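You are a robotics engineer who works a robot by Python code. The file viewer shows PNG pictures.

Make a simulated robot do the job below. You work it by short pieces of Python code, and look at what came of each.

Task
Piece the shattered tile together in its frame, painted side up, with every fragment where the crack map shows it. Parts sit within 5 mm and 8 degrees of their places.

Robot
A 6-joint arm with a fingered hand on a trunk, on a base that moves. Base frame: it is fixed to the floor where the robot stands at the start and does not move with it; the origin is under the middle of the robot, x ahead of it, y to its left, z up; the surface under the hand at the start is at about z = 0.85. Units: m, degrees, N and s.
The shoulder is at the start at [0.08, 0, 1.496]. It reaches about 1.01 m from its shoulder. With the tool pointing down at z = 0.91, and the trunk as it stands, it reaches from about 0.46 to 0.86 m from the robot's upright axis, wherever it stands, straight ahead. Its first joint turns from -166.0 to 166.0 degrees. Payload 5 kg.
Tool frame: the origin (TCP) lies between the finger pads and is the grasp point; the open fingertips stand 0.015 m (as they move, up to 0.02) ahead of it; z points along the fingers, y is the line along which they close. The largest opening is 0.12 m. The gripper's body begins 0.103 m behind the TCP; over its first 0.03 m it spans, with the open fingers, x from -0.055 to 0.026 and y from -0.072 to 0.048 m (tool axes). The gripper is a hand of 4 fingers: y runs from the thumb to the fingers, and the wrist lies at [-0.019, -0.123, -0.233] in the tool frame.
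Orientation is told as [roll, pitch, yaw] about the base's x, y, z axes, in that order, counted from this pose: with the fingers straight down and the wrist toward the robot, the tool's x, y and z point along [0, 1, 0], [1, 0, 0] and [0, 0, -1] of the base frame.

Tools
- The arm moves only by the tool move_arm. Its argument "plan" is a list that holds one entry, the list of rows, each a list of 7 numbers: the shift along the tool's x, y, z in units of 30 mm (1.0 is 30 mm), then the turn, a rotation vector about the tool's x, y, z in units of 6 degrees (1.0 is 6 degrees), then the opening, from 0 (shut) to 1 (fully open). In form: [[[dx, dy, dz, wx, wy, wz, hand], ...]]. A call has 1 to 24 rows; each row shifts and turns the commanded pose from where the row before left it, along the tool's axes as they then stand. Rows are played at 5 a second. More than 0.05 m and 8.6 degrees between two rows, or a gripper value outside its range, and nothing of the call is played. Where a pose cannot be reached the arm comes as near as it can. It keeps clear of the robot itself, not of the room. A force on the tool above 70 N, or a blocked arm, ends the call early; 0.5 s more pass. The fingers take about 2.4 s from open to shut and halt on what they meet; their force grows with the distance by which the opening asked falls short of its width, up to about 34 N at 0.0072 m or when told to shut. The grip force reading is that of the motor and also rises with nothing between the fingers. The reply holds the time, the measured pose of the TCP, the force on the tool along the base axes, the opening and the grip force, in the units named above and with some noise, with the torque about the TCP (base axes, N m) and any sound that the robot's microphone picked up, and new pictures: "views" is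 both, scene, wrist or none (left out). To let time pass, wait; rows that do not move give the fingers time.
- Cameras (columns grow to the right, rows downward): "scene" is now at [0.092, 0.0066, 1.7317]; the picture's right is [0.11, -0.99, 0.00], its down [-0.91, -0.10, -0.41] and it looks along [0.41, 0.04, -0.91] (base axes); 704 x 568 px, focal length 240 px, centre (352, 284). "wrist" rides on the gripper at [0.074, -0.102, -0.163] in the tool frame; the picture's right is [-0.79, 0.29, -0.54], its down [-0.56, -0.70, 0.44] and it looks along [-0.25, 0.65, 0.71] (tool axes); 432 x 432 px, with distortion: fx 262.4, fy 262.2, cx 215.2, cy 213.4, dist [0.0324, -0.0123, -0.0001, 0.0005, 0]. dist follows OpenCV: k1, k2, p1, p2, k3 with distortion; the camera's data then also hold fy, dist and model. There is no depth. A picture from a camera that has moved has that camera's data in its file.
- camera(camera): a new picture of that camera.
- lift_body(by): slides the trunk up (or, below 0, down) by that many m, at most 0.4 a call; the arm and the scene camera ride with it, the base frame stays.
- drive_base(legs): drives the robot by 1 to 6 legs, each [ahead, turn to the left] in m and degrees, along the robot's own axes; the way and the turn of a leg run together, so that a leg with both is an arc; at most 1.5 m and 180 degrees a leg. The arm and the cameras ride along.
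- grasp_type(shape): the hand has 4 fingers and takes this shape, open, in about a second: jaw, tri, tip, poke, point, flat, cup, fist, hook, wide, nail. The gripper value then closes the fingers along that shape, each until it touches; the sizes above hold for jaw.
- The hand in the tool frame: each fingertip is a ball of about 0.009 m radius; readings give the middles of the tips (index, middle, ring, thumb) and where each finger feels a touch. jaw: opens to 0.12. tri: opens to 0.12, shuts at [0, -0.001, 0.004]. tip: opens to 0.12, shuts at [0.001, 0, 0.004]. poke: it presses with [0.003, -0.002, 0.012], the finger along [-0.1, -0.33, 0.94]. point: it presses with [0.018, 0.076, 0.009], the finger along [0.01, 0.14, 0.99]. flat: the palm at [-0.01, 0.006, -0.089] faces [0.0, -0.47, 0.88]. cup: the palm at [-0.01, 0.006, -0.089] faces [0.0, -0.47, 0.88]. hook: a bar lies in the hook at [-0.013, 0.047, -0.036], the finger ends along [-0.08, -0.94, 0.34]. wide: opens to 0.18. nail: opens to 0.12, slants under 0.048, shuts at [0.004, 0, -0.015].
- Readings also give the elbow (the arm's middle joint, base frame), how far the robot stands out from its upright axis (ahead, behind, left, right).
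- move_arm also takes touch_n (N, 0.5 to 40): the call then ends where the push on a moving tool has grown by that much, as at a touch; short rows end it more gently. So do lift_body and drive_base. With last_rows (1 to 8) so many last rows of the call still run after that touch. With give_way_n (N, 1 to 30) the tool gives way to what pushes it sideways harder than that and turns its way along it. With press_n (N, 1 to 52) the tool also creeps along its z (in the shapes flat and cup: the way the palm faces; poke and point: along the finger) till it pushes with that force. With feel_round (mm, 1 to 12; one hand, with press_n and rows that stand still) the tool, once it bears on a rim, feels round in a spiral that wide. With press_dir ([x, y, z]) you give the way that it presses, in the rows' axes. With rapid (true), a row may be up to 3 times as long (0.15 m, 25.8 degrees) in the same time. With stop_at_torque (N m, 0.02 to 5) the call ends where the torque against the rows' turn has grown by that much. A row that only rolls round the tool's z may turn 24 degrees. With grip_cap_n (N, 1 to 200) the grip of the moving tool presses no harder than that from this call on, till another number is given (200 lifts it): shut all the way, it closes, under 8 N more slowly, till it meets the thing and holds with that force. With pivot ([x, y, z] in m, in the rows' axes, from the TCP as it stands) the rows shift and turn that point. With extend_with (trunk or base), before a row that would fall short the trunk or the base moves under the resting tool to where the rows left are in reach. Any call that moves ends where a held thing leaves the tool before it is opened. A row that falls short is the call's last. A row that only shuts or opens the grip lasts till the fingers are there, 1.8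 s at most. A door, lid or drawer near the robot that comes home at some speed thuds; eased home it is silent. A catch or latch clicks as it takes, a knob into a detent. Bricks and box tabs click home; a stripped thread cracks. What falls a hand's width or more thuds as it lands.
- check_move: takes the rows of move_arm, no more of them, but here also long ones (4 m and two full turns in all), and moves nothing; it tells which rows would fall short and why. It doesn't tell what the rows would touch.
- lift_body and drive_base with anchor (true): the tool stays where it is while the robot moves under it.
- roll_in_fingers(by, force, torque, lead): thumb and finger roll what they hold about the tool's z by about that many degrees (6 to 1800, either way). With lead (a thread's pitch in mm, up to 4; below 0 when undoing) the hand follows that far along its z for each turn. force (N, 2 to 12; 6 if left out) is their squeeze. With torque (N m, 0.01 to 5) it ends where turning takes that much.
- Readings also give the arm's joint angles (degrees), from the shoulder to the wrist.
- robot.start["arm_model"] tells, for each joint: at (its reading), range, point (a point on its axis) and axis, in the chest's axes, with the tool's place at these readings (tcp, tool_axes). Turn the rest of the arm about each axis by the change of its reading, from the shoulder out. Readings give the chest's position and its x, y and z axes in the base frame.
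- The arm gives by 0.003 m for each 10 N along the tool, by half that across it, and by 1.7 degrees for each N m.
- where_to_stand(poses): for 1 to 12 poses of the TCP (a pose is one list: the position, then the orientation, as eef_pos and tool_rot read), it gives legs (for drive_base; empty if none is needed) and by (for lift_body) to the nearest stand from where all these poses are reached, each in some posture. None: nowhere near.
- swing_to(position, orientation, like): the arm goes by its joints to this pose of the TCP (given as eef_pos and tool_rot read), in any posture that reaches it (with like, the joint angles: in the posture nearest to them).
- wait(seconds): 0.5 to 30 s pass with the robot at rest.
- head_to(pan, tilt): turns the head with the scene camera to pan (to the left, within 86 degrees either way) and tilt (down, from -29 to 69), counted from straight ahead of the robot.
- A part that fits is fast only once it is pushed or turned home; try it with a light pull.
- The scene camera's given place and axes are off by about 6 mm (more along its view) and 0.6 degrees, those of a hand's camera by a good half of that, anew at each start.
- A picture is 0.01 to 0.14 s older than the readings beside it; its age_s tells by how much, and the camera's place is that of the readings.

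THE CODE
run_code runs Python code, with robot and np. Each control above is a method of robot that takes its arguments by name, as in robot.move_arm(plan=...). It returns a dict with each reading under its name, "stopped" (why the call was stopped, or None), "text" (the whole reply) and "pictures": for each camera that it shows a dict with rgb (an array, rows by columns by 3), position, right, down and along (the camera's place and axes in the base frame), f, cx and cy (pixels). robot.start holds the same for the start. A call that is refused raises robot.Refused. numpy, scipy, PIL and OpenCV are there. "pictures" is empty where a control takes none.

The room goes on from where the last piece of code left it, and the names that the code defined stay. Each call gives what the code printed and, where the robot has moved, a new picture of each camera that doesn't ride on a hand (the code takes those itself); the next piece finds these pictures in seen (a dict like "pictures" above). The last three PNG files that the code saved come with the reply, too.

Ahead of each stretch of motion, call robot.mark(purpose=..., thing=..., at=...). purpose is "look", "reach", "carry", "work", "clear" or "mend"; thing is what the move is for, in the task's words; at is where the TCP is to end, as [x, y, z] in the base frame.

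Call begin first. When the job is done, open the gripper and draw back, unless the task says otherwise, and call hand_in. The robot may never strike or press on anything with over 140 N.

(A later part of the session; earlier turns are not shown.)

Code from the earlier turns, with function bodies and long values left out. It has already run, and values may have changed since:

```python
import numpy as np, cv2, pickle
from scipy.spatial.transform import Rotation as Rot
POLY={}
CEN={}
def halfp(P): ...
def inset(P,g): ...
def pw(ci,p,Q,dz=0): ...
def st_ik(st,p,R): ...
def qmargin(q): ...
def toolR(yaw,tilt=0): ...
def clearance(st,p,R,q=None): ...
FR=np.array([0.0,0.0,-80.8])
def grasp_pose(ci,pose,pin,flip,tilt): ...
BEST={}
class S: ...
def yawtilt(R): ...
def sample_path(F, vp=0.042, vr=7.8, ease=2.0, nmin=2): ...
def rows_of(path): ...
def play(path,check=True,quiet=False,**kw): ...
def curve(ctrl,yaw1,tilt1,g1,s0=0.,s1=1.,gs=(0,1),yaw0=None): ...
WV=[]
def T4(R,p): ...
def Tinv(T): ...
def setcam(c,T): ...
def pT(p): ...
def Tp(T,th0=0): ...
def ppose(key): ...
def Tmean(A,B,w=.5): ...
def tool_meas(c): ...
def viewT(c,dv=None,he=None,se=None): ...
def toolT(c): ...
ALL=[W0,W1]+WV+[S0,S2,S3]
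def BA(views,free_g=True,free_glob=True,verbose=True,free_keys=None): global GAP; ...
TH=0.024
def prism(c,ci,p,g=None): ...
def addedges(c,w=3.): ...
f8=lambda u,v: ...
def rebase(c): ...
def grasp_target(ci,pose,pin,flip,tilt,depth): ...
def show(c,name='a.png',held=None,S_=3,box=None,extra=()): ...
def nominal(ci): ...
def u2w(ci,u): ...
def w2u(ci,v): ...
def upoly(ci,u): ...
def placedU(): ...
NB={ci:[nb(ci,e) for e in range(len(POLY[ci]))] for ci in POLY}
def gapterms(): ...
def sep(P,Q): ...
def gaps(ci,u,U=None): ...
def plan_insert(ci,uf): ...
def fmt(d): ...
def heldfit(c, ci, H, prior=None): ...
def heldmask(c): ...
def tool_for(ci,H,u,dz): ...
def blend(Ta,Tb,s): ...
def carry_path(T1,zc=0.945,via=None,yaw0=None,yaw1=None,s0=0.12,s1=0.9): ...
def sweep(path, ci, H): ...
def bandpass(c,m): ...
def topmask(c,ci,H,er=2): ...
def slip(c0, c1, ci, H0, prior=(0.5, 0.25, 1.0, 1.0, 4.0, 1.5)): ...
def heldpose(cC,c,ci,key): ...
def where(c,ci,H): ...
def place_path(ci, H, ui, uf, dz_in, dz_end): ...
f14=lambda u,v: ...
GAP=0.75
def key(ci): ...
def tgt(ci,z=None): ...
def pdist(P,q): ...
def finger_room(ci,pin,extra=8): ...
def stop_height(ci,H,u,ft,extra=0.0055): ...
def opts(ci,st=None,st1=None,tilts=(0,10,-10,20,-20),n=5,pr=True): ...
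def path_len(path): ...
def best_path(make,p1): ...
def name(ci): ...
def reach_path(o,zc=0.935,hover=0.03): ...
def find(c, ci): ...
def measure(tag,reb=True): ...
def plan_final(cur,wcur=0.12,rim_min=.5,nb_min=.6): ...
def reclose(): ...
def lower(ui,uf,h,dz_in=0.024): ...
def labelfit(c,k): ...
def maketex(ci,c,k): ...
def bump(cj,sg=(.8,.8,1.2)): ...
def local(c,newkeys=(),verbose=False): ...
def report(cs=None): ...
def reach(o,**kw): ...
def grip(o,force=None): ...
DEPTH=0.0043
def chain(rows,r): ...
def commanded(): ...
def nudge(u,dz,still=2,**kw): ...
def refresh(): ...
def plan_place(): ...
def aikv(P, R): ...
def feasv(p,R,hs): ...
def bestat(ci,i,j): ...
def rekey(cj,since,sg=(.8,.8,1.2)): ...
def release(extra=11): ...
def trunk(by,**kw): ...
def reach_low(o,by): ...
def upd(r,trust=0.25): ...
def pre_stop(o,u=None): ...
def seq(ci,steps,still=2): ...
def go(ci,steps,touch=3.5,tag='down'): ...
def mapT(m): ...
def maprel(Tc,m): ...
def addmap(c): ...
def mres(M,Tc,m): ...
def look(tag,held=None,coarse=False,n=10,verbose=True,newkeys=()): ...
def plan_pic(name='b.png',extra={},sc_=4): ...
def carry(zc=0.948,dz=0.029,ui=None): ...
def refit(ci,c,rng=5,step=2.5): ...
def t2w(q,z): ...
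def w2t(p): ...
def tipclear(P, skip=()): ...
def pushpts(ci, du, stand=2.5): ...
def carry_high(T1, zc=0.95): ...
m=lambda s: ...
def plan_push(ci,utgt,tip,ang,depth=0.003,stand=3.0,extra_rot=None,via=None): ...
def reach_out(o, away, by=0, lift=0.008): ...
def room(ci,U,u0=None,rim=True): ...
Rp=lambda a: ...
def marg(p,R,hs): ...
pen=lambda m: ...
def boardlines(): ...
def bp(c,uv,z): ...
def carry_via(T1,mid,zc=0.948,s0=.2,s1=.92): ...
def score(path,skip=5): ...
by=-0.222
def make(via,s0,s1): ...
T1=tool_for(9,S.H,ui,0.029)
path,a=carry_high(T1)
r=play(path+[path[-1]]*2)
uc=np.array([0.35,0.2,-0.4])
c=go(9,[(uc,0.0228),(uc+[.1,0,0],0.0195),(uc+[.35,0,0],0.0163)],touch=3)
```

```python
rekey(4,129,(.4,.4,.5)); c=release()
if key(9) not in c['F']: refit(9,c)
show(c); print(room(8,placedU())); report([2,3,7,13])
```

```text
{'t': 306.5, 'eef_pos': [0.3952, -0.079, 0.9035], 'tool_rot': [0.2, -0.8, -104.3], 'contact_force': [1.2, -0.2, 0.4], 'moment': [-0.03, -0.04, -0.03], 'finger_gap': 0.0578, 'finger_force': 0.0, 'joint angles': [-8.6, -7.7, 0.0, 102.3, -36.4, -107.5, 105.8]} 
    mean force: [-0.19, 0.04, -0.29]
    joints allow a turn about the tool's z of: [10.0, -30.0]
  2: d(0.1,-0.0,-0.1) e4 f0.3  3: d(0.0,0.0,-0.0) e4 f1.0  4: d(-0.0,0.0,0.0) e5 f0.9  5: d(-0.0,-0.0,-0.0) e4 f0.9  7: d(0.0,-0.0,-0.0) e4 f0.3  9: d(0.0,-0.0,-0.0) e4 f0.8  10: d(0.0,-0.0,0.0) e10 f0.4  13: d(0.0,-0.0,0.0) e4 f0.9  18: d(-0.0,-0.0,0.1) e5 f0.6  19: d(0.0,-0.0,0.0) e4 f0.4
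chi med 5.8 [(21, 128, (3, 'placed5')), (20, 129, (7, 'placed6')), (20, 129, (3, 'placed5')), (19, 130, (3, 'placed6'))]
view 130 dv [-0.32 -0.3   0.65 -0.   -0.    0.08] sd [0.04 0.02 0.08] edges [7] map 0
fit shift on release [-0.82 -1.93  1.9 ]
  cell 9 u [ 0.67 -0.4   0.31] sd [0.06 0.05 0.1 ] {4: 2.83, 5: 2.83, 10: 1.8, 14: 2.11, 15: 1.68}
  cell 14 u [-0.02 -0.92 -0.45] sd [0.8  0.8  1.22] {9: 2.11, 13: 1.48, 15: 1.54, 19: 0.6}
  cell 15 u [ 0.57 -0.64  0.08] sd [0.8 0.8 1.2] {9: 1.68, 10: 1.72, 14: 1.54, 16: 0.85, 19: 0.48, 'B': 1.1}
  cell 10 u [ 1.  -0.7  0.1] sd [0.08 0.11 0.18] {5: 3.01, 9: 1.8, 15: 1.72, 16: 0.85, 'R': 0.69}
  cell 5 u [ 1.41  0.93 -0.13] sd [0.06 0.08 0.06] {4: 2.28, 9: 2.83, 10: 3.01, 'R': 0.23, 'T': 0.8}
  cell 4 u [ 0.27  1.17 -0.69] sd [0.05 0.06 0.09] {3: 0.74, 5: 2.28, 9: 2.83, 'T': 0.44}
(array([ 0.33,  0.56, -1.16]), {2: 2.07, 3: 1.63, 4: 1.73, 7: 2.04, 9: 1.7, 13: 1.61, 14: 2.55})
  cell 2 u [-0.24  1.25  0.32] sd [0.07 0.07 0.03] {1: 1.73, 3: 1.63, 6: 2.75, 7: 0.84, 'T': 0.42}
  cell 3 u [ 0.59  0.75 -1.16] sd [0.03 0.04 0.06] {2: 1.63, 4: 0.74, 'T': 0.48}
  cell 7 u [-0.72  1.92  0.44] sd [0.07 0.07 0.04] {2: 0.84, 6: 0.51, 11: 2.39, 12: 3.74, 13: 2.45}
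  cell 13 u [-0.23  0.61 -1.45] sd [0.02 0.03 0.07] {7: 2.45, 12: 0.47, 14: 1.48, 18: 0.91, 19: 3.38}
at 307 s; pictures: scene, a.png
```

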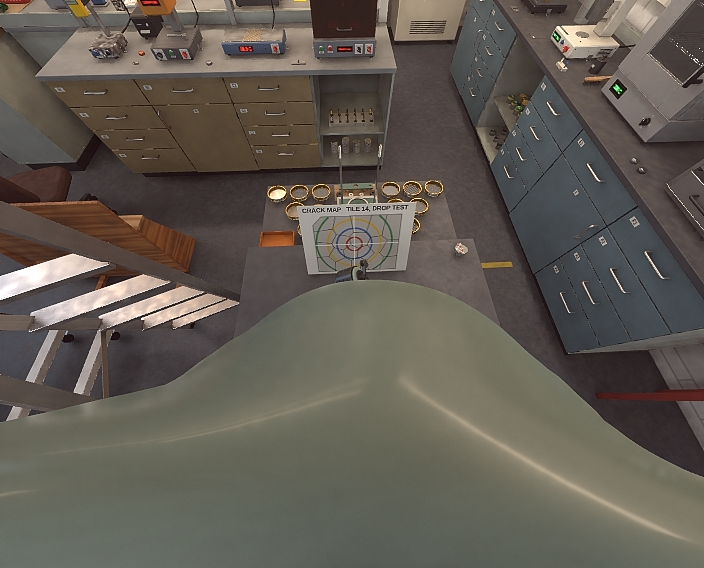

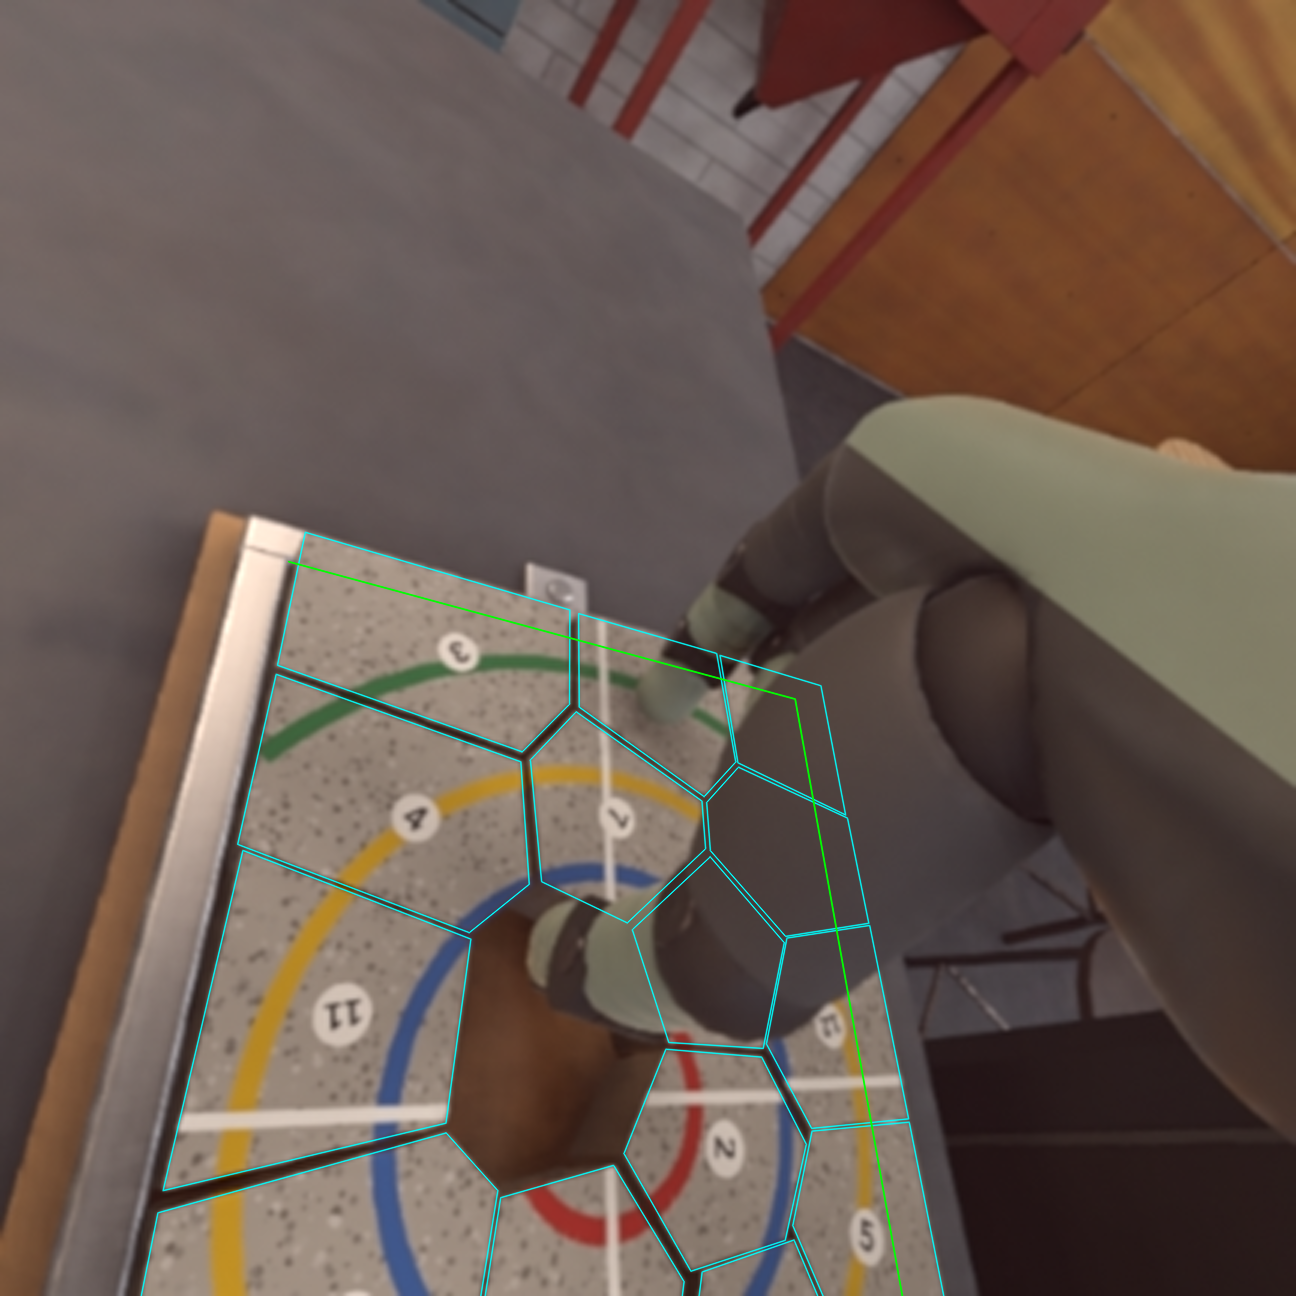

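```python
def opts2(ci,st,st1=None,tilts=(0,5,10,15,20,-5,-10),n=2):
    st1=st if st1 is None else st1; out=[]
    for pin in BEST[ci]:
        for flip in (0,1):
            p0,y0=grasp_pose(ci,ppose(key(ci)),pin,flip,0); p1,y1=grasp_pose(ci,tgt(ci),pin,flip,0)
            for tl in tilts:
                m0=min(qmargin(st_ik(st,p0+[0,0,dz],toolR(y0,tl))) for dz in (0,0.045)); m1=min(qmargin(st_ik(st1,p1+[0,0,dz],toolR(y1,tl))) for dz in (0.014,0.045))
                if min(m0,m1)<0: continue
                cl=[clearance(st,p0,toolR(y0,tl)),clearance(st1,p1+[0,0,.014],toolR(y1,tl))]; cb_=min(c[0] for c in cl); ce=min(c[1] for c in cl)
                if cb_<0.008 or ce<0.02: continue
                out.append(dict(ci=ci,pin=pin,flip=flip,tilt=tl,y0=y0,y1=y1,m0=m0,m1=m1,cb=cb_,cost=pin['cost']+(tl/14)**2+.5*max(0,1-min(m0,m1)/3),q0=st_ik(st,p0,toolR(y0,tl)),q1=st_ik(st1,p1+[0,0,.02],toolR(y1,tl))))
    out.sort(key=lambda o:o['cost'])
    for o in out[:n]: print('   c%.1f nb%s dev%.0f off%.0f mg%.0f w%.0f tl%d %d>%d m%.1f,%.1f'%(o['cost'],[NB[ci][e] for e in o['pin']['e']],o['pin']['dev'],o['pin']['off'],o['pin']['mg'],o['pin']['w'],o['tilt'],o['y0'],o['y1'],o['m0'],o['m1']),np.round(o['q0']),np.round(o['q1']))
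    return out
for x in (0.0071,-0.02,-0.035,-0.05,-0.07):
    for z in (-0.04,-0.06,-0.075,-0.09,-0.105):
        print(x,z); opts2(8,(x,0.0005,0,z),n=1)
print([(round(p['cost'],1),[NB[8][e] for e in p['e']],round(p['ang']),round(p['dev']),round(p['off'],1),round(p['mg']),round(p['w'])) for p in BEST[8]])
```

```text
0.0071 -0.04
0.0071 -0.06
0.0071 -0.075
   c4.0 nb[14, 3] dev12 off-2 mg8 w46 tl20 -22>17 m4.0,1.8 [ 42.  53.  24.  36. -51. -30.] [  35.  -12.  127.   41. -100.  -33.]
0.0071 -0.09
   c3.2 nb[14, 3] dev12 off-2 mg8 w46 tl15 -22>17 m18.1,0.7 [ 41.  48.  38.  28. -56. -23.] [  33.  -13.  132.   37. -100.  -33.]
0.0071 -0.105
   c3.1 nb[14, 3] dev12 off-2 mg8 w46 tl15 -22>17 m22.1,1.6 [ 41.  47.  42.  27. -59. -21.] [  33.  -12.  134.   37. -102.  -31.]
-0.02 -0.04
-0.02 -0.06
-0.02 -0.075
   c3.1 nb[14, 3] dev16 off-1 mg9 w47 tl5 -18>21 m2.5,1.0 [ 37.  55.  23.  21. -45. -27.] [ 25. -13. 131.  29. -92. -37.]
-0.02 -0.09
   c2.2 nb[14, 3] dev12 off-2 mg8 w46 tl5 -22>17 m14.3,0.7 [ 36.  51.  34.  16. -50. -18.] [ 24. -13. 134.  27. -93. -32.]
-0.02 -0.105
   c2.1 nb[14, 3] dev12 off-2 mg8 w46 tl5 -22>17 m18.5,1.7 [ 36.  50.  39.  15. -54. -17.] [ 24. -12. 135.  27. -95. -30.]
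-0.035 -0.04
-0.035 -0.06
-0.035 -0.075
-0.035 -0.09
   c2.0 nb[14, 3] dev12 off-2 mg8 w46 tl5 -22>17 m2.1,2.7 [ 35.  57.  22.  17. -44. -19.] [ 23. -11. 132.  26. -93. -31.]
-0.035 -0.105
   c1.9 nb[14, 3] dev12 off-2 mg8 w46 tl0 -22>17 m13.8,2.0 [ 34.  52.  34.   9. -50. -14.] [ 19. -12. 136.  21. -92. -30.]
-0.05 -0.04
-0.05 -0.06
-0.05 -0.075
-0.05 -0.09
-0.05 -0.105
   c2.6 nb[14, 3] dev12 off-2 mg8 w46 tl-10 -22>17 m8.3,0.9 [ 30.  55.  28.  -5. -45.  -8.] [ 11. -13. 137.   9. -86. -29.]
-0.07 -0.04
-0.07 -0.06
-0.07 -0.075
-0.07 -0.09
-0.07 -0.105
[(np.float64(3.8), [13, 4], 40, 17, np.float64(-4.0), 7, 52), (np.float64(3.3), [13, 4], 44, 13, np.float64(-6.0), 7, 51), (np.float64(3.7), [13, 4], 48, 9, np.float64(-7.0), 6, 51), (np.float64(3.3), [13, 3], 72, 15, np.float64(5.0), 8, 46), (np.float64(3.4), [14, 3], 94, 16, np.float64(-4.0), 8, 46), (np.float64(1.7), [14, 3], 98, 12, np.float64(-2.0), 8, 46), (np.float64(2.6), [14, 3], 102, 16, np.float64(-1.0), 9, 47), (np.float64(2.7), [9, 2], 149, 12, np.float64(-5.0), 7, 54), (np.float64(3.5), [9, 7], 170, 17, np.float64(3.0), 7, 53), (np.float64(1.8), [9, 7], 174, 13, np.float64(1.0), 8, 53), (np.float64(3.3), [9, 7], 178, 17, np.float64(3.0), 8, 53)]
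at 307 s; pictures: none, as the robot has not moved
```

```python
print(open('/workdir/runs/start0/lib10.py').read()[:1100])
for vid,cid in ((127,126),(128,126),(129,126)):
    for pr in ([1.5,1.5,1.5,3,3,3],[1.5,.12,.5,1,3,3]):
        H,i2=slip(WV[cid],WV[vid],9,WV[cid]['held'],prior=pr); print(vid,i2['d'],end=' '); where(WV[vid],9,H) if False else None
        p=Tp(toolT(WV[vid])@H,FR[2]); pb=pw(9,p,CEN[9],-TH); ub=w2u(9,np.r_[pb[:2],p[3]]); print(fmt(gaps(9,ub)))
by=-0.162; o=opts2(8,S.base+(0.06+by,),tilts=(12,15,18),n=3)[0]
```

```text
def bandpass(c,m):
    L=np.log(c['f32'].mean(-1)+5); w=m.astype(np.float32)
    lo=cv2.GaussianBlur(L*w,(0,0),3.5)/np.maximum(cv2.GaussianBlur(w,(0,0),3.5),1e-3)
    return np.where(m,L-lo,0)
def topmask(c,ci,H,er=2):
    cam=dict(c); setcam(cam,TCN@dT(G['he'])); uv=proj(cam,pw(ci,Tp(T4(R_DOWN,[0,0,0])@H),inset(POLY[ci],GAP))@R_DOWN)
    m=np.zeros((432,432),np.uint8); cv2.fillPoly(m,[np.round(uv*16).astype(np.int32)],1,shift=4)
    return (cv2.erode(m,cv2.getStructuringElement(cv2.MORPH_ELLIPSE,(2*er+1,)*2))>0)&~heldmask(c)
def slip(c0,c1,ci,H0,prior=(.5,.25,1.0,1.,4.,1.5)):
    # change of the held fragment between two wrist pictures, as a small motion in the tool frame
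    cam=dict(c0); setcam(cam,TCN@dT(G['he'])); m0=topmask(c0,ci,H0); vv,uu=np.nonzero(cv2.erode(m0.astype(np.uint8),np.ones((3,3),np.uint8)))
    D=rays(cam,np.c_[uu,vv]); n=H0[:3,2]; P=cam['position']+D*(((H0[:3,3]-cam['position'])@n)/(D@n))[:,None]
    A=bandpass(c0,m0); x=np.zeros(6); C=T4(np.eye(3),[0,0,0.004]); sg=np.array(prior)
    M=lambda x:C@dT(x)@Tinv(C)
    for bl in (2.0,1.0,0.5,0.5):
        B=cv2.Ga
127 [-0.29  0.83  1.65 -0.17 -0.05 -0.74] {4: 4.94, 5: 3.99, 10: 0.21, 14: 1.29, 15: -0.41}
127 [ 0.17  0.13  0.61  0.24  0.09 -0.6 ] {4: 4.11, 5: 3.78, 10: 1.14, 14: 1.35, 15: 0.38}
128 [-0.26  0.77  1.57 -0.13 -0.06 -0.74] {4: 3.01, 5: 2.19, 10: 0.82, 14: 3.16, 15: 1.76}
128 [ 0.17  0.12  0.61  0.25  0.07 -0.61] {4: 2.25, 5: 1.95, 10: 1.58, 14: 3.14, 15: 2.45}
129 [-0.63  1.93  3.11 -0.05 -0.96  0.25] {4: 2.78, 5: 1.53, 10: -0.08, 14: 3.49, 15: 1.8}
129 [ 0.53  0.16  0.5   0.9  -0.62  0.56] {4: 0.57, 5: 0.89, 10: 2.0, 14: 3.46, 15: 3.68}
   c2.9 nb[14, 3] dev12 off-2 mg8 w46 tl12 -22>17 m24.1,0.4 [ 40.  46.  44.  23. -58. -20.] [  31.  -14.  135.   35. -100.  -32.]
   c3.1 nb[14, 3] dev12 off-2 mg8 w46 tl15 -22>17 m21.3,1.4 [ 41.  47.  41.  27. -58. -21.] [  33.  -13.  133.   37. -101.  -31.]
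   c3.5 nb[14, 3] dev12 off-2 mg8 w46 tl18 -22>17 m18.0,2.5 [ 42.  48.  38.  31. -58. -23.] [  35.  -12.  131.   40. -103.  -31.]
at 307 s; pictures: none, as the robot has not moved
```

```python
slip.__defaults__=((.6,.1,.4,.8,4.,1.5),)
o=[x for x in opts2(8,S.base+(0.06+by,),tilts=(14,),n=1)][0]
pg,yg=grasp_target(8,ppose(key(8)),o['pin'],o['flip'],o['tilt'],DEPTH); H_=Tinv(T4(toolR(yg,o['tilt']),pg))@pT(ppose(key(8)))
for u_,dz_ in (([0,0,0],0.012),([0,-3,0],0.015),([0,0,0],0.05)):
    T=tool_for(8,H_,np.array(u_,float),dz_); print(robot.check_move(plan=[rows_of([(T[:3,3]+[0,0,-by],T[:3,:3],S.g)])])['text'].split('\n')[0])
p1=pg+[0,0,0.03-by]; p0=S.p.copy()
def make(via,s0,s1):
    ctrl=[np.r_[p0[:2],0.935],np.r_[p0[:2]+(p1-p0)[:2]*.1,0.96]]+([np.r_[via[0],1.0]] if via else [])+[p1]
    return sample_path(curve(ctrl,yg,o['tilt'],(o['pin']['w']+15)/120,s0+.0,min(1,s1+.1),gs=(.3,.8)),vp=lambda s:0.018+0.026*min(1,s/.2))
path,a=best_path(make,p1); ft=np.array(S.r['fingertips'])
for p,R,g in path: print(np.round(p,3),np.round(yawtilt(R)),np.round(clearance(S.st,p,R),3),np.round(st_ik(S.st,p,R)),fmt(tipclear(p+R@ft[0])),fmt(tipclear(p+R@ft[3])))
print([np.round(clearance(S.base+(0.06+b,),p1+[0,0,b],path[-1][1]),3) for b in (0,-.1,by)],robot.check_move(plan=[rows_of(path)])['text'])
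```

```text
c3.0 nb[14, 3] dev12 off-2 mg8 w46 tl14 -22>17 m22.3,1.1 [ 40.  47.  42.  26. -58. -21.] [  32.  -13.  134.   37. -101.  -32.]
would fall short: row 1 (row 1: the arm would meet the robot's body; short by 0.128 m and 94.0 degrees; another posture of the arm reaches the last pose; with extend_with the robot looks for a place from which the rows are in reach)
would fall short: row 1 (row 1: the arm would meet the robot's body; short by 0.13 m and 95.0 degrees; another posture of the arm reaches the last pose; with extend_with the robot looks for a place from which the rows are in reach)
would fall short: row 1 (row 1: the arm would meet the robot's body; short by 0.155 m and 94.0 degrees; another posture of the arm reaches the last pose; with extend_with the robot looks for a place from which the rows are in reach)
path {'n': 17, 'margin': 3.7, 'board': 0.132, 'elbow': 0.182, 'dq': 12} bow 0 s0 0.35
[ 0.395 -0.079  0.911] [-104.    0.] [0.139 0.183] [  -8.   -8.  104.  -36. -108.  105.] {} {}
[ 0.411 -0.095  0.934] [-104.    0.] [0.137 0.182] [  -5.   -6.  106.  -37. -109.  100.] {} {}
[ 0.428 -0.111  0.945] [-99.   1.] [0.138 0.182] [  -3.   -6.  107.  -38. -105.   93.] {} {}
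[ 0.442 -0.125  0.954] [-92.   2.] [0.143 0.182] [   0.   -7.  110.  -38. -100.   85.] {} {}
[ 0.457 -0.14   0.961] [-85.   3.] [0.149 0.182] [  3.  -7. 111. -36. -94.  77.] {} {}
[ 0.474 -0.156  0.969] [-78.   5.] [0.155 0.182] [  8.  -7. 112. -33. -88.  68.] {} {}
[ 0.492 -0.173  0.978] [-71.   6.] [0.146 0.182] [ 12.  -6. 113. -29. -82.  58.] {} {}
[ 0.512 -0.193  0.986] [-64.   7.] [0.137 0.182] [ 17.  -4. 112. -22. -77.  48.] {} {}
[ 0.535 -0.215  0.996] [-57.   8.] [0.132 0.183] [ 23.  -1. 110. -15. -74.  37.] {} {}
[ 0.561 -0.24   1.006] [-50.   9.] [0.133 0.187] [ 28.   3. 107.  -7. -73.  25.] {} {}
[ 0.588 -0.267  1.017] [-44.  10.] [0.133 0.195] [ 32.   9. 101.   1. -72.  16.] {} {}
[ 0.616 -0.294  1.027] [-38.  11.] [0.141 0.208] [ 35.  15.  95.   7. -72.   7.] {} {}
[ 0.644 -0.321  1.038] [-33.  12.] [0.157 0.226] [ 37.  21.  87.  12. -72.   1.] {} {}
[ 0.671 -0.348  1.048] [-29.  13.] [0.173 0.251] [ 38.  28.  78.  17. -71.  -5.] {} {}
[ 0.699 -0.375  1.058] [-26.  13.] [0.187 0.282] [ 40.  36.  67.  20. -68. -11.] {} {}
[ 0.723 -0.398  1.067] [-24.  14.] [0.203 0.319] [ 40.  43.  55.  23. -65. -16.] {} {}
[ 0.734 -0.408  1.071] [-23.  14.] [0.211 0.338] [ 41.  46.  48.  24. -63. -18.] {} {}
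[array([0.211, 0.338]), array([0.179, 0.238]), array([0.167, 0.176])] every row is in reach
fingertips at the last pose, as now bent (base frame): [[0.769, -0.424, 1.066], [0.72, -0.431, 1.123], [0.707, -0.451, 1.127], [0.698, -0.393, 1.068]]
at 307 s; pictures: scene
```

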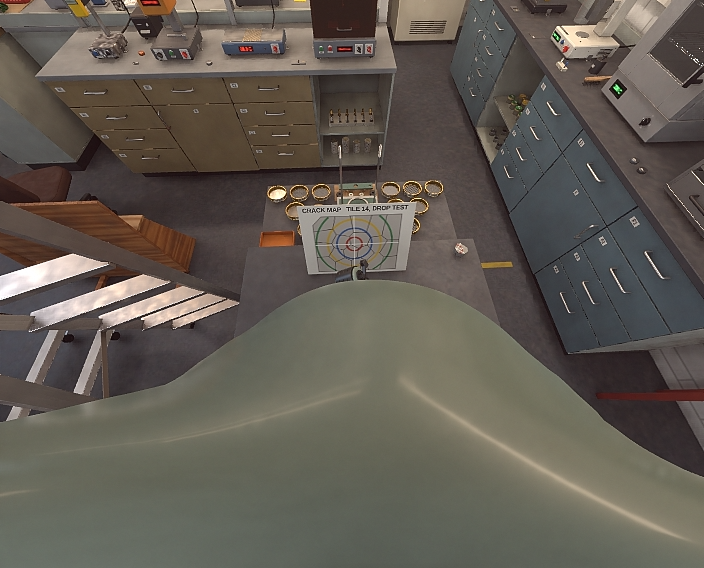

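```python
for tl in (14,16,18):
    R_=toolR(yg,tl); pg_,_=grasp_target(8,ppose(key(8)),o['pin'],o['flip'],tl,DEPTH); H_=Tinv(T4(R_,pg_))@pT(ppose(key(8)))
    for u_,dz_ in (([0,0,0],0.014),([0,-3,0],0.014),([0,-6,-2],0.014),([0,-12,0],0.014)):
        T=tool_for(8,H_,np.array(u_,float),dz_); pp=T[:3,3]+[0,0,-by]
        way=[path[4],path[9],(np.array([.55,-.2,1.09]),T[:3,:3],S.g),(pp+[0.03,-0.03,0.04],T[:3,:3],S.g),(pp+[0,0,0.02],T[:3,:3],S.g),(pp,T[:3,:3],S.g)]
        print(tl,u_,np.round(st_ik(S.st,pp,T[:3,:3]),1),robot.check_move(plan=[rows_of(way)])['text'].split('\n')[0][:150])
```

```text
14 [0, 0, 0] [  32.5  -13.2  132.9   36.4 -100.1  -32.2] every row is in reach
14 [0, -3, 0] [  32.9  -13.5  133.1   36.6 -100.3  -32.5] every row is in reach
14 [0, -6, -2] [ 33.2 -14.6 134.   35.9 -99.2 -31.5] every row is in reach
14 [0, -12, 0] [  34.3  -14.5  134.    37.1 -100.8  -33.6] every row is in reach
16 [0, 0, 0] [  33.6  -12.5  131.8   38.2 -101.2  -31.7] every row is in reach
16 [0, -3, 0] [  34.   -12.8  132.    38.3 -101.4  -32.1] every row is in reach
16 [0, -6, -2] [  34.4  -13.9  132.9   37.7 -100.4  -31.1] every row is in reach
16 [0, -12, 0] [  35.4  -13.8  132.8   38.8 -102.   -33.2] every row is in reach
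18 [0, 0, 0] [  34.6  -11.8  130.6   39.8 -102.3  -31.3] every row is in reach
18 [0, -3, 0] [  35.1  -12.1  130.9   40.  -102.5  -31.6] every row is in reach
18 [0, -6, -2] [  35.5  -13.2  131.8   39.4 -101.4  -30.6] every row is in reach
18 [0, -12, 0] [  36.4  -13.   131.7   40.4 -103.1  -32.6] every row is in reach
at 307 s; pictures: scene
```

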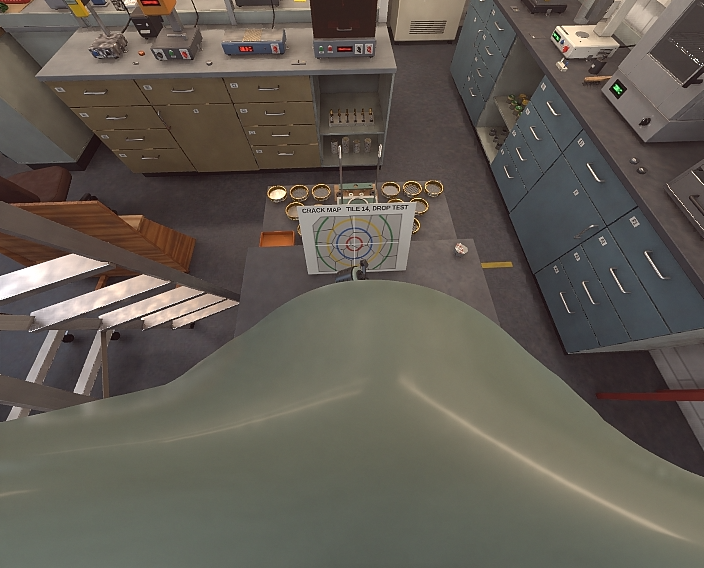

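```python
robot.mark(purpose='reach',thing=name(8),at=pg.tolist()); r=play(path,quiet=True); assert not r['stopped']
r=trunk(by); assert not r['stopped']
c=look('hover8',newkeys=[key(8)],n=20); print('rebase',rebase(c),find(c,8)); show(c)
```

```text
{'t': 313.1, 'eef_pos': [0.7315, -0.4096, 0.9094], 'tool_rot': [13.9, 0.0, -23.2], 'contact_force': [-0.6, -0.8, -0.4], 'moment': [-0.01, 0.01, -0.02], 'finger_gap': 0.0611, 'finger_force': 0.0, 'joint angles': [40.4, 46.6, 0.0, 47.6, 24.0, -62.7, -17.7]} 
stand [ 0.0071  0.0005  0.     -0.102 ] [-0.673, 0.167]
  8: d(-0.0,0.0,0.0) e6 f1.0
chi med 4.7 [(20, 129, (7, 'placed6')), (20, 129, (3, 'placed5')), (19, 130, (3, 'placed6')), (18, 130, (9, 'placed'))]
view 131 dv [-0.24  1.36 -0.26  0.   -0.04  0.02] sd [0.15 0.17 0.3 ] edges [] map 0
rebase (array([-0.3, -1.3,  0.5]), array([-0.05,  0.13, -0.32])) True
at 313 s; pictures: scene, a.png
```

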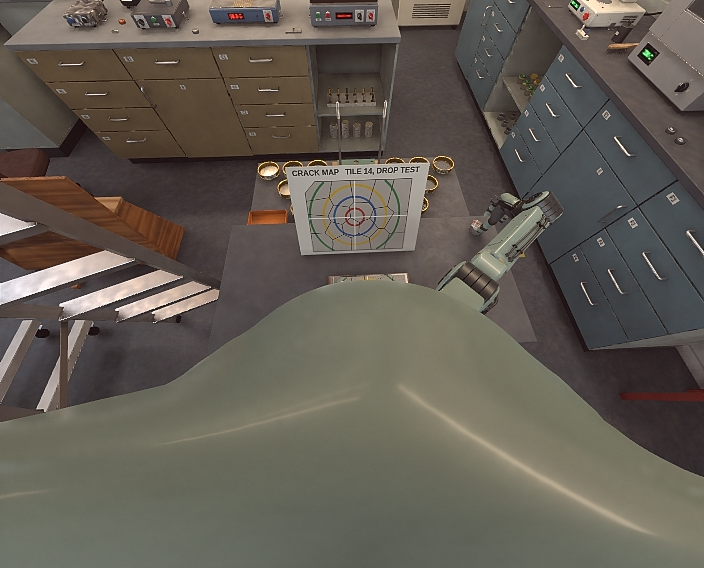

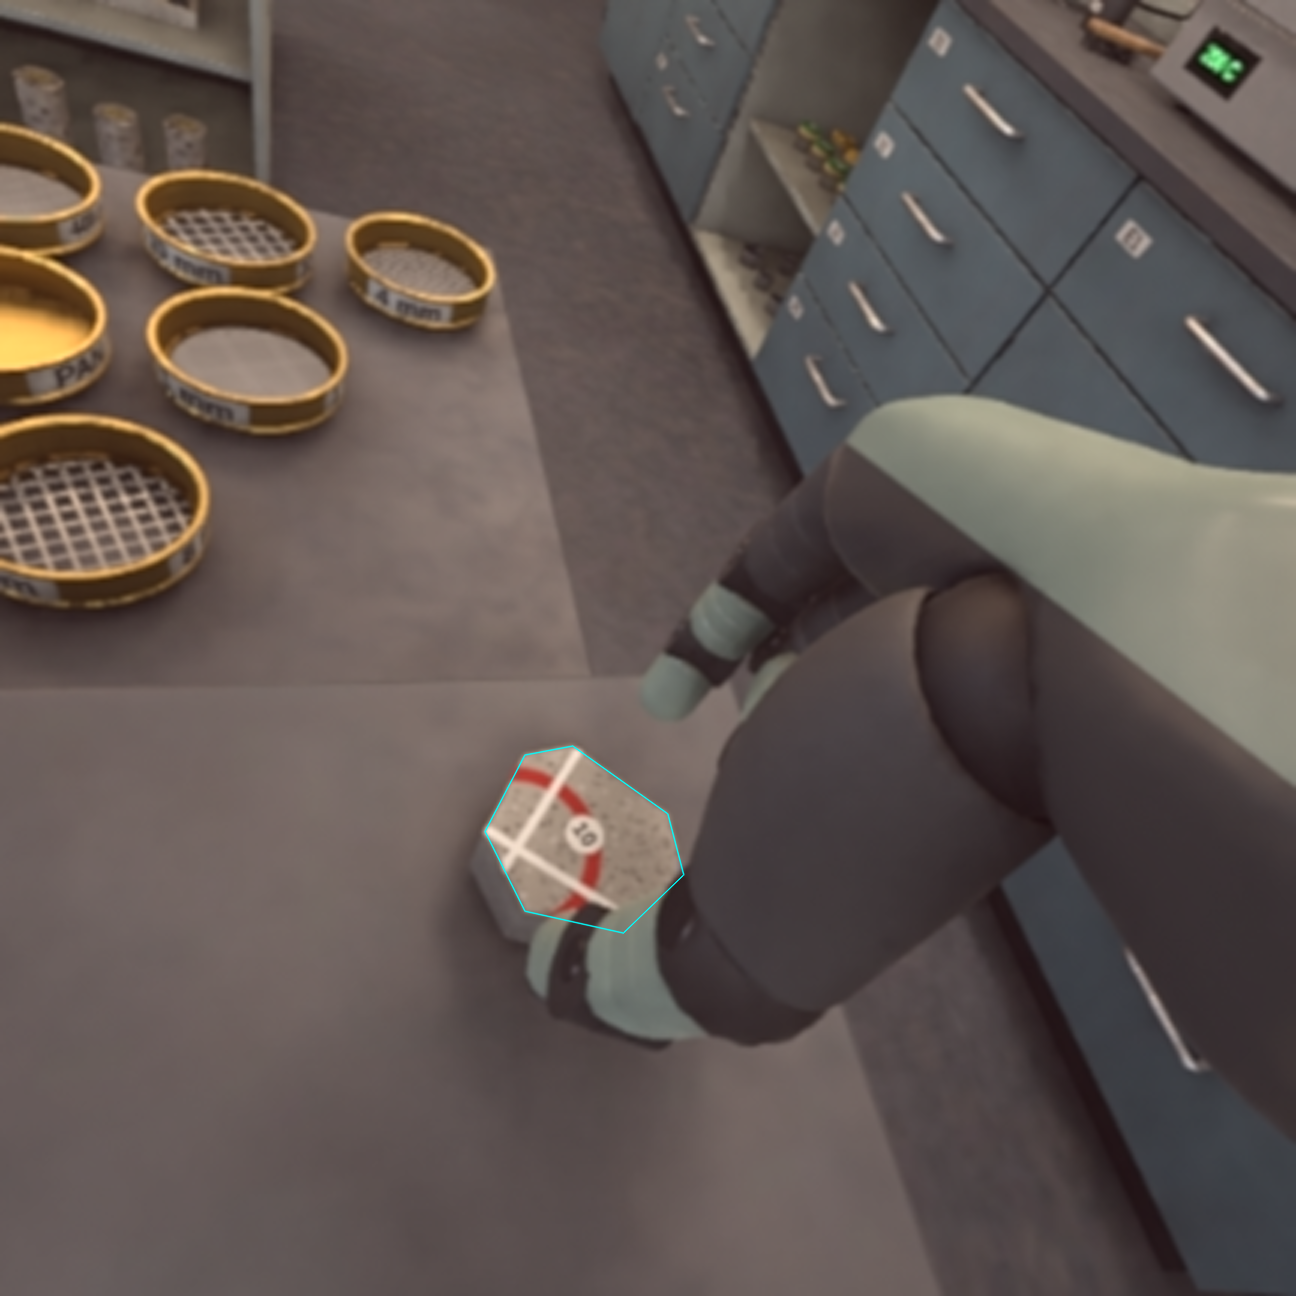

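```python
c=grip(o,force=14); show(c,held=S.H)
ft=np.array(S.r['fingertips']); Hi=Tinv(S.H); dep=[(Hi@np.r_[f,1])[:3]*1000 for f in (ft[0],ft[3])]; print('tips in piece',np.round(dep,1),o['pin']['B']-CEN[8])
def facey(ci,H,x=0.,z=0.004):
    N,d=halfp(inset(POLY[ci],GAP)-CEN[ci]); Hi=Tinv(H); a=(Hi@np.r_[x,0,z,1])[:2]*1000; v=Hi[:2,1]
    t=(d-N@a)/(N@v); return t[t>0].min(),t[t<0].max()
for c_ in WV:
    if c_['tag'].startswith('closed') and 'key' in c_:
        y1,y0=facey(c_['key'][0],c_['held']); print(c_['id'],c_['tag'],'mid %.2f w %.1f gap %.1f'%((y1+y0)/2,y1-y0,c_['r']['finger_gap']*1000),'sd',np.round(c_['sd'][:3],2))
```

```text
texture 0.96
grasp error mm [-0.6  0.5 -0.7]
{'t': 316.3, 'eef_pos': [0.7336, -0.4077, 0.8783], 'tool_rot': [14.1, -0.3, -22.4], 'contact_force': [0.1, -0.3, -0.7], 'moment': [0.02, -0.01, 0.03], 'finger_gap': 0.0409, 'finger_force': 13.7, 'joint angles': [40.5, 47.2, 0.0, 41.0, 26.2, -57.3, -21.4]} 
    mean force: [0.07, 0.0, 0.23]
    touch: [[0.0011, 0.0223, 0.0053], -, -, [0.0015, -0.0247, 0.0037]]
    joints allow a turn about the tool's z of: [70.0, -10.0]
closure {'d': array([-0.79,  0.77,  0.  ,  0.78,  0.  , -0.  ]), 'sd': array([0.03, 0.02, 0.05, 0.07, 0.02, 0.02]), 'e': 4.9, 'frac': np.float64(0.88)} w 46.4 top z in tool -0.2
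tips in piece [[ -2.2  27.6  -5.5]
 [  6.7 -31.2  -4.1]] [[  6.65731378 -32.62465097]
 [ -2.46705853  31.13878186]]
13 closed15 mid -1.35 w 43.6 gap 38.7 sd [0.12 0.11 0.08]
20 closed19 mid -0.35 w 44.3 gap 40.4 sd [0.12 0.13 0.12]
27 closed18 mid -0.55 w 47.4 gap 40.6 sd [0.1  0.09 0.09]
34 closed17 mid -1.07 w 52.1 gap 47.6 sd [0.11 0.12 0.09]
40 closed5 mid -0.77 w 44.9 gap 38.7 sd [0.18 0.18 0.22]
46 closed1 mid -2.60 w 37.3 gap 29.8 sd [0.24 0.25 0.21]
52 closed3 mid 0.17 w 46.4 gap 42.0 sd [0.19 0.24 0.25]
59 closed11 mid 0.31 w 50.7 gap 45.6 sd [0.12 0.21 0.24]
65 closed6 mid -0.38 w 58.2 gap 53.3 sd [0.18 0.2  0.18]
72 closed4 mid -0.81 w 41.4 gap 34.7 sd [0.19 0.17 0.22]
78 closed2 mid -0.77 w 49.0 gap 44.3 sd [0.14 0.14 0.24]
84 closed12 mid -0.68 w 41.3 gap 36.7 sd [0.12 0.09 0.07]
91 closed7 mid -1.57 w 45.5 gap 40.7 sd [0.14 0.16 0.17]
99 closed13 mid -0.68 w 39.9 gap 35.0 sd [0.27 0.15 0.39]
110 closed14 mid 0.46 w 43.6 gap 39.3 sd [0.6  0.51 0.58]
119 closed10 mid -1.91 w 44.6 gap 41.7 sd [0.6 0.6 0.6]
126 closed9 mid -0.42 w 46.3 gap 40.6 sd [0.18 0.12 0.26]
133 closed8 mid -0.81 w 45.9 gap 40.9 sd [0.6 0.6 0.6]
at 316 s; pictures: scene, a.png
```

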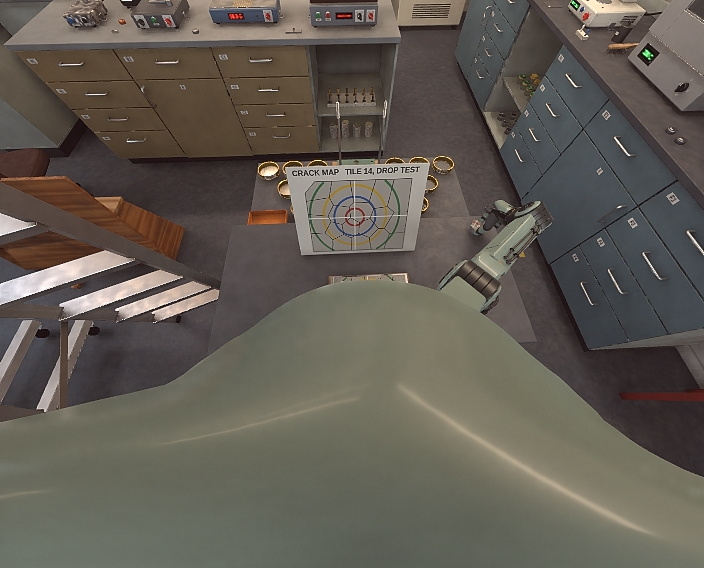

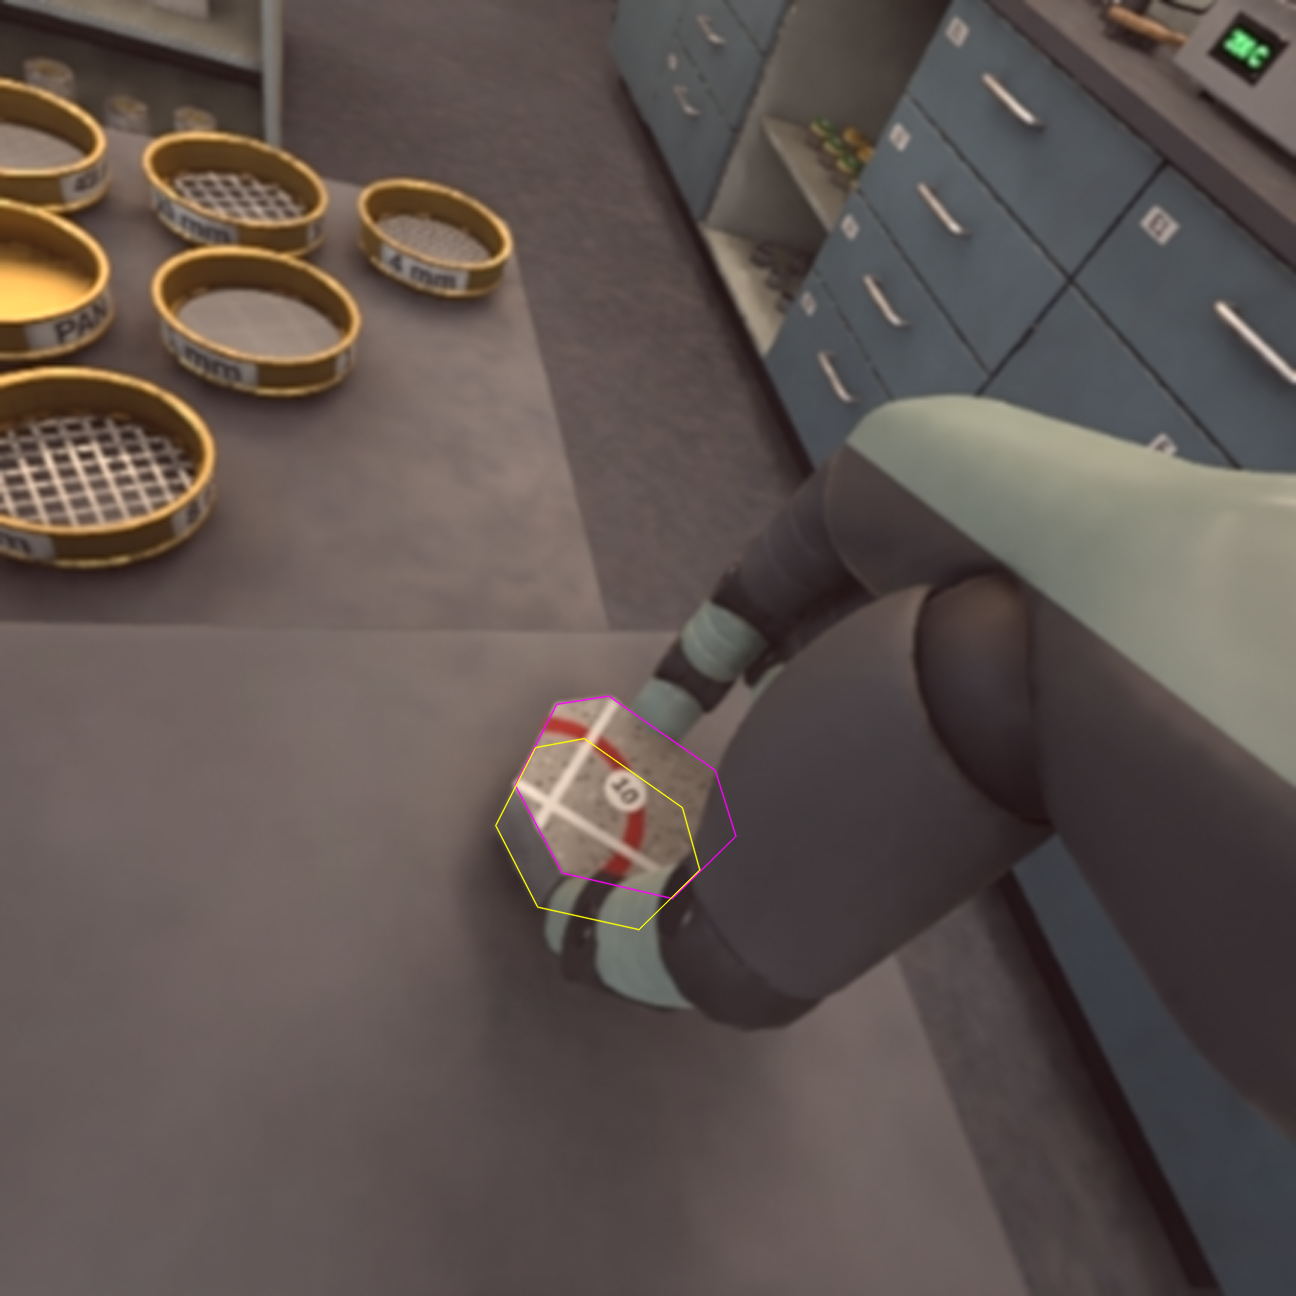

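```python
a_,b_=WV[132],WV[133]
win=cv2.createHanningWindow((200,200),cv2.CV_32F)
for y0,x0 in ((0,0),(0,200)):
    print(cv2.phaseCorrelate(a_['f32'].mean(-1)[y0:y0+200,x0:x0+200].astype(np.float32).copy(),b_['f32'].mean(-1)[y0:y0+200,x0:x0+200].astype(np.float32).copy(),win))
BA(ALL,verbose=False); D=Tinv(toolT(a_))@toolT(b_); print(np.round(D[:3,3]*1000,2),np.round(np.degrees(Rot.from_matrix(D[:3,:3]).as_rotvec()),2),np.round(a_['sd'],2))
ds=[]
for c_ in WV:
    if c_['tag'].startswith('closed') and 'key' in c_ and c_['sd'][2]<0.27:
        D=Tinv(toolT(WV[c_['id']-1]))@toolT(c_); ds.append(D[:3,3]*1000)
print(np.round(np.mean(ds,0),2),np.round(np.std(ds,0),2))
Hold=S.H.copy(); b_['Tm']=Tmean(toolT(a_),b_['Tm'],0.2); b_['dv']=np.zeros(6); setcam(b_,viewT(b_)); reclose(); S.H=b_['held']; print(np.round((S.H-Hold)[:3,3]*1000,2),rebase(b_))
Hf,info=heldfit(b_,8,S.H,[3,3,3,3,.05,.05]); print('free depth',info)
uc=room(8,placedU())[0]; T1=tool_for(8,S.H,uc,0.029)
path,a=best_path(lambda via,s0,s1:carry_path(T1,0.945,via,s0=s0+.03,s1=s1),T1[:3,3]); print(sweep(path,8,S.H),robot.check_move(plan=[rows_of(path)])['text'].split('\n')[0])
for p,R,g in path: print(np.round(p,3),np.round(yawtilt(R)),np.round(clearance(S.st,p,R),3),np.round(st_ik(S.st,p,R)))
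```

```text
((-0.24095312227329657, -0.5431207972291929), 0.9556878406524658)
((-0.22310041236582379, 0.13659573271601744), 0.929994807434082)
[-0.43 -0.01  0.76] [-0.04 -0.13 -0.02] [0.17 0.17 0.21 0.1  0.1  0.08]
[0.02 0.01 0.26] [0.34 0.47 0.5 ]
[-0.2   0.38  0.66] (array([0.1, 0.2, 0.7]), array([ 0.11, -0.01, -0.01]))
free depth {'d': array([-0.33,  0.19,  0.65,  0.  ,  0.01, -0.  ]), 'sd': array([0.11, 0.07, 0.22, 0.07, 0.05, 0.05]), 'e': 4.9, 'frac': np.float64(0.88)}
path {'n': 17, 'margin': 1.8, 'board': 0.065, 'elbow': 0.02, 'dq': 11} bow 0 s0 0.1
0.005 every row is in reach
[ 0.733 -0.408  0.884] [-22.  14.] [0.163 0.178] [ 41.  47.  43.  26. -59. -21.]
[ 0.732 -0.406  0.902] [-22.  14.] [0.165 0.173] [ 41.  46.  48.  25. -63. -19.]
[ 0.718 -0.391  0.923] [-21.  14.] [0.162 0.154] [ 41.  42.  58.  25. -70. -17.]
[ 0.694 -0.363  0.935] [-17.  14.] [0.157 0.129] [ 41.  37.  70.  26. -77. -18.]
[ 0.668 -0.334  0.941] [-14.  14.] [0.157 0.107] [ 41.  33.  79.  27. -82. -18.]
[ 0.642 -0.305  0.945] [-12.  14.] [0.137 0.088] [ 40.  28.  87.  28. -87. -18.]
[ 0.617 -0.276  0.947] [-9. 14.] [0.116 0.073] [ 40.  24.  95.  29. -90. -19.]
[ 0.591 -0.246  0.949] [-7. 14.] [0.087 0.059] [ 40.  20. 102.  30. -94. -19.]
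[ 0.565 -0.217  0.95 ] [-4. 14.] [0.068 0.047] [ 39.  16. 108.  31. -97. -19.]
[ 0.539 -0.188  0.95 ] [-2. 14.] [0.065 0.038] [ 39.  12. 114.  32. -99. -20.]
[ 0.513 -0.158  0.949] [ 1. 14.] [0.072 0.03 ] [  38.    7.  120.   33. -101.  -20.]
[ 0.487 -0.129  0.948] [ 4. 14.] [0.088 0.025] [  37.    3.  125.   34. -102.  -21.]
[ 0.462 -0.099  0.946] [ 6. 14.] [0.105 0.021] [  36.   -1.  129.   35. -104.  -22.]
[ 0.436 -0.07   0.942] [10. 14.] [0.12 0.02] [  35.   -5.  133.   36. -104.  -23.]
[ 0.413 -0.044  0.936] [13. 14.] [0.133 0.021] [  33.  -10.  136.   36. -104.  -26.]
[ 0.401 -0.031  0.923] [16. 14.] [0.134 0.023] [  33.  -12.  136.   37. -102.  -29.]
[ 0.401 -0.031  0.916] [16. 14.] [0.132 0.023] [  33.  -13.  135.   36. -101.  -29.]
at 316 s; pictures: scene
```

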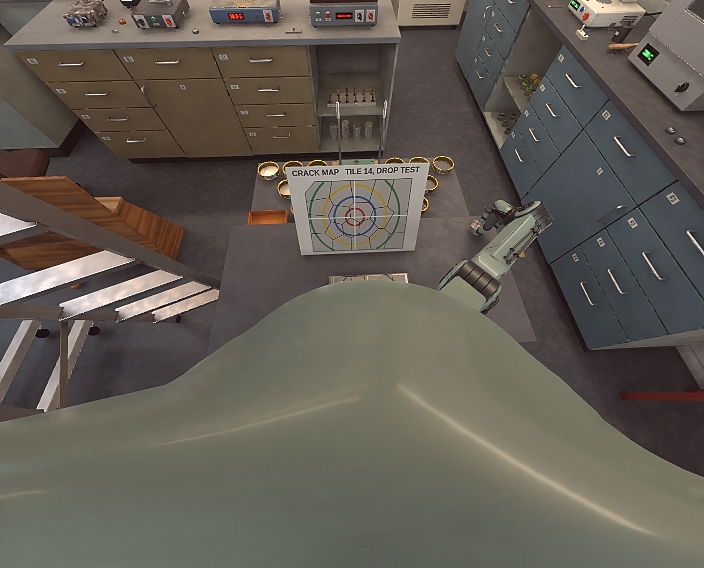

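```python
b_['Tm']=Tmean(toolT(a_),tool_meas(b_),0.5); setcam(b_,viewT(b_)); reclose(); S.H=b_['held']; rebase(b_)
c=carry(zc=0.945,ui=uc); refresh(); show(c,held=S.H); print(room(8,placedU()),stop_height(8,S.H,uc,np.array(S.r['fingertips']))); report([2,3,4,7,9,13,14])
```

```text
path {'n': 17, 'margin': 1.7, 'board': 0.065, 'elbow': 0.02, 'dq': 11} bow 0 s0 0.1
sweep 0.005
{'t': 320.3, 'eef_pos': [0.4025, -0.0303, 0.9174], 'tool_rot': [14.3, -0.1, 15.4], 'contact_force': [0.2, 0.9, -1.0], 'moment': [-0.01, 0.02, 0.03], 'finger_gap': 0.0395, 'finger_force': 14.4, 'joint angles': [32.2, -12.5, 0.0, 134.5, 36.1, -100.9, -29.0]} 
    mean force: [-0.05, 0.36, -1.49]
    touch: [[-0.0001, 0.0219, 0.0049], -, -, [0.0018, -0.0237, 0.0036]]
    joints allow a turn about the tool's z of: [20.0, -30.0]
  1: d(0.0,0.0,0.2) e6 f0.8  2: d(-0.0,0.0,0.0) e6 f0.8  6: d(0.1,-0.0,0.0) e5 f0.8  7: d(0.0,0.0,0.1) e4 f0.9  10: d(-0.0,0.0,0.0) e4 f0.9  11: d(-0.0,-0.0,0.1) e5 f0.9  12: d(-0.1,-0.1,-0.0) e4 f0.9  13: d(0.0,0.0,0.1) e4 f0.9  14: d(0.0,-0.0,0.0) e6 f0.8  15: d(0.0,-0.0,0.0) e4 f0.5  17: d(0.0,0.0,-0.0) e5 f0.4  18: d(-0.0,-0.0,-0.1) e4 f0.9  19: d(-0.0,-0.0,-0.0) e4 f0.8
chi med 7.2 [(59, 134, (11, 'placed8')), (30, 134, (12, 'placed10')), (20, 134, 'map'), (19, 129, (7, 'placed6'))]
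view 134 dv [ 0.32 -0.54  0.28  0.08 -0.02 -0.07] sd [0.02 0.02 0.04] edges [5, 7] map 287
slip {'d': array([ 0.61,  0.2 ,  0.36,  0.09, -0.97, -0.  ]), 'sd': array([0.04, 0.07, 0.11, 0.11, 0.14, 0.07]), 'ncc': 0.994}
rebase (array([-0.1, -0.2,  0.3]), array([-0.02,  0.22, -0.18]))
held u [-0.22  0.89 -1.4 ] bottom [0.17 0.79] dz 29.4 tilt [-0.96  0.08] {2: 1.77, 3: 1.33, 4: 1.69, 7: 1.86, 9: 1.92, 13: 1.79, 14: 2.75}
zp-zt 9.09 top z in tool 0.3 rebase (array([-0., -0.,  0.]), array([ 0.  , -0.  , -0.01]))
held u [-0.22  0.86 -1.41] bottom [0.17 0.76] dz 29.4 tilt [-0.95  0.08] {2: 1.79, 3: 1.35, 4: 1.7, 7: 1.86, 9: 1.92, 13: 1.79, 14: 2.74}
(array([ 0.36,  0.52, -1.15]), {2: 2.13, 3: 1.65, 4: 1.73, 7: 2.07, 9: 1.73, 13: 1.63, 14: 2.52}) (np.float64(0.015332995804393623), 3)
  cell 2 u [-0.24  1.24  0.31] sd [0.07 0.07 0.03] {1: 1.74, 3: 1.63, 6: 2.75, 7: 0.86, 'T': 0.43}
  cell 3 u [ 0.57  0.73 -1.15] sd [0.07 0.07 0.06] {2: 1.63, 4: 0.77, 'T': 0.51}
  cell 4 u [ 0.28  1.15 -0.67] sd [0.08 0.08 0.09] {3: 0.77, 5: 2.32, 9: 2.89, 'T': 0.47}
  cell 7 u [-0.72  1.89  0.45] sd [0.07 0.07 0.03] {2: 0.86, 6: 0.52, 11: 2.38, 12: 3.76, 13: 2.46}
  cell 9 u [ 0.72 -0.47  0.33] sd [0.07 0.08 0.09] {4: 2.89, 5: 2.88, 10: 2.02, 14: 2.42, 15: 1.68}
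  cell 13 u [-0.23  0.56 -1.43] sd [0.07 0.07 0.06] {7: 2.46, 12: 0.48, 14: 1.3, 18: 0.92, 19: 3.48}
  cell 14 u [-0.04 -1.1   0.25] sd [0.07 0.08 0.12] {9: 2.42, 13: 1.3, 15: 1.77, 19: 0.52}
at 320 s; pictures: scene, a.png
```

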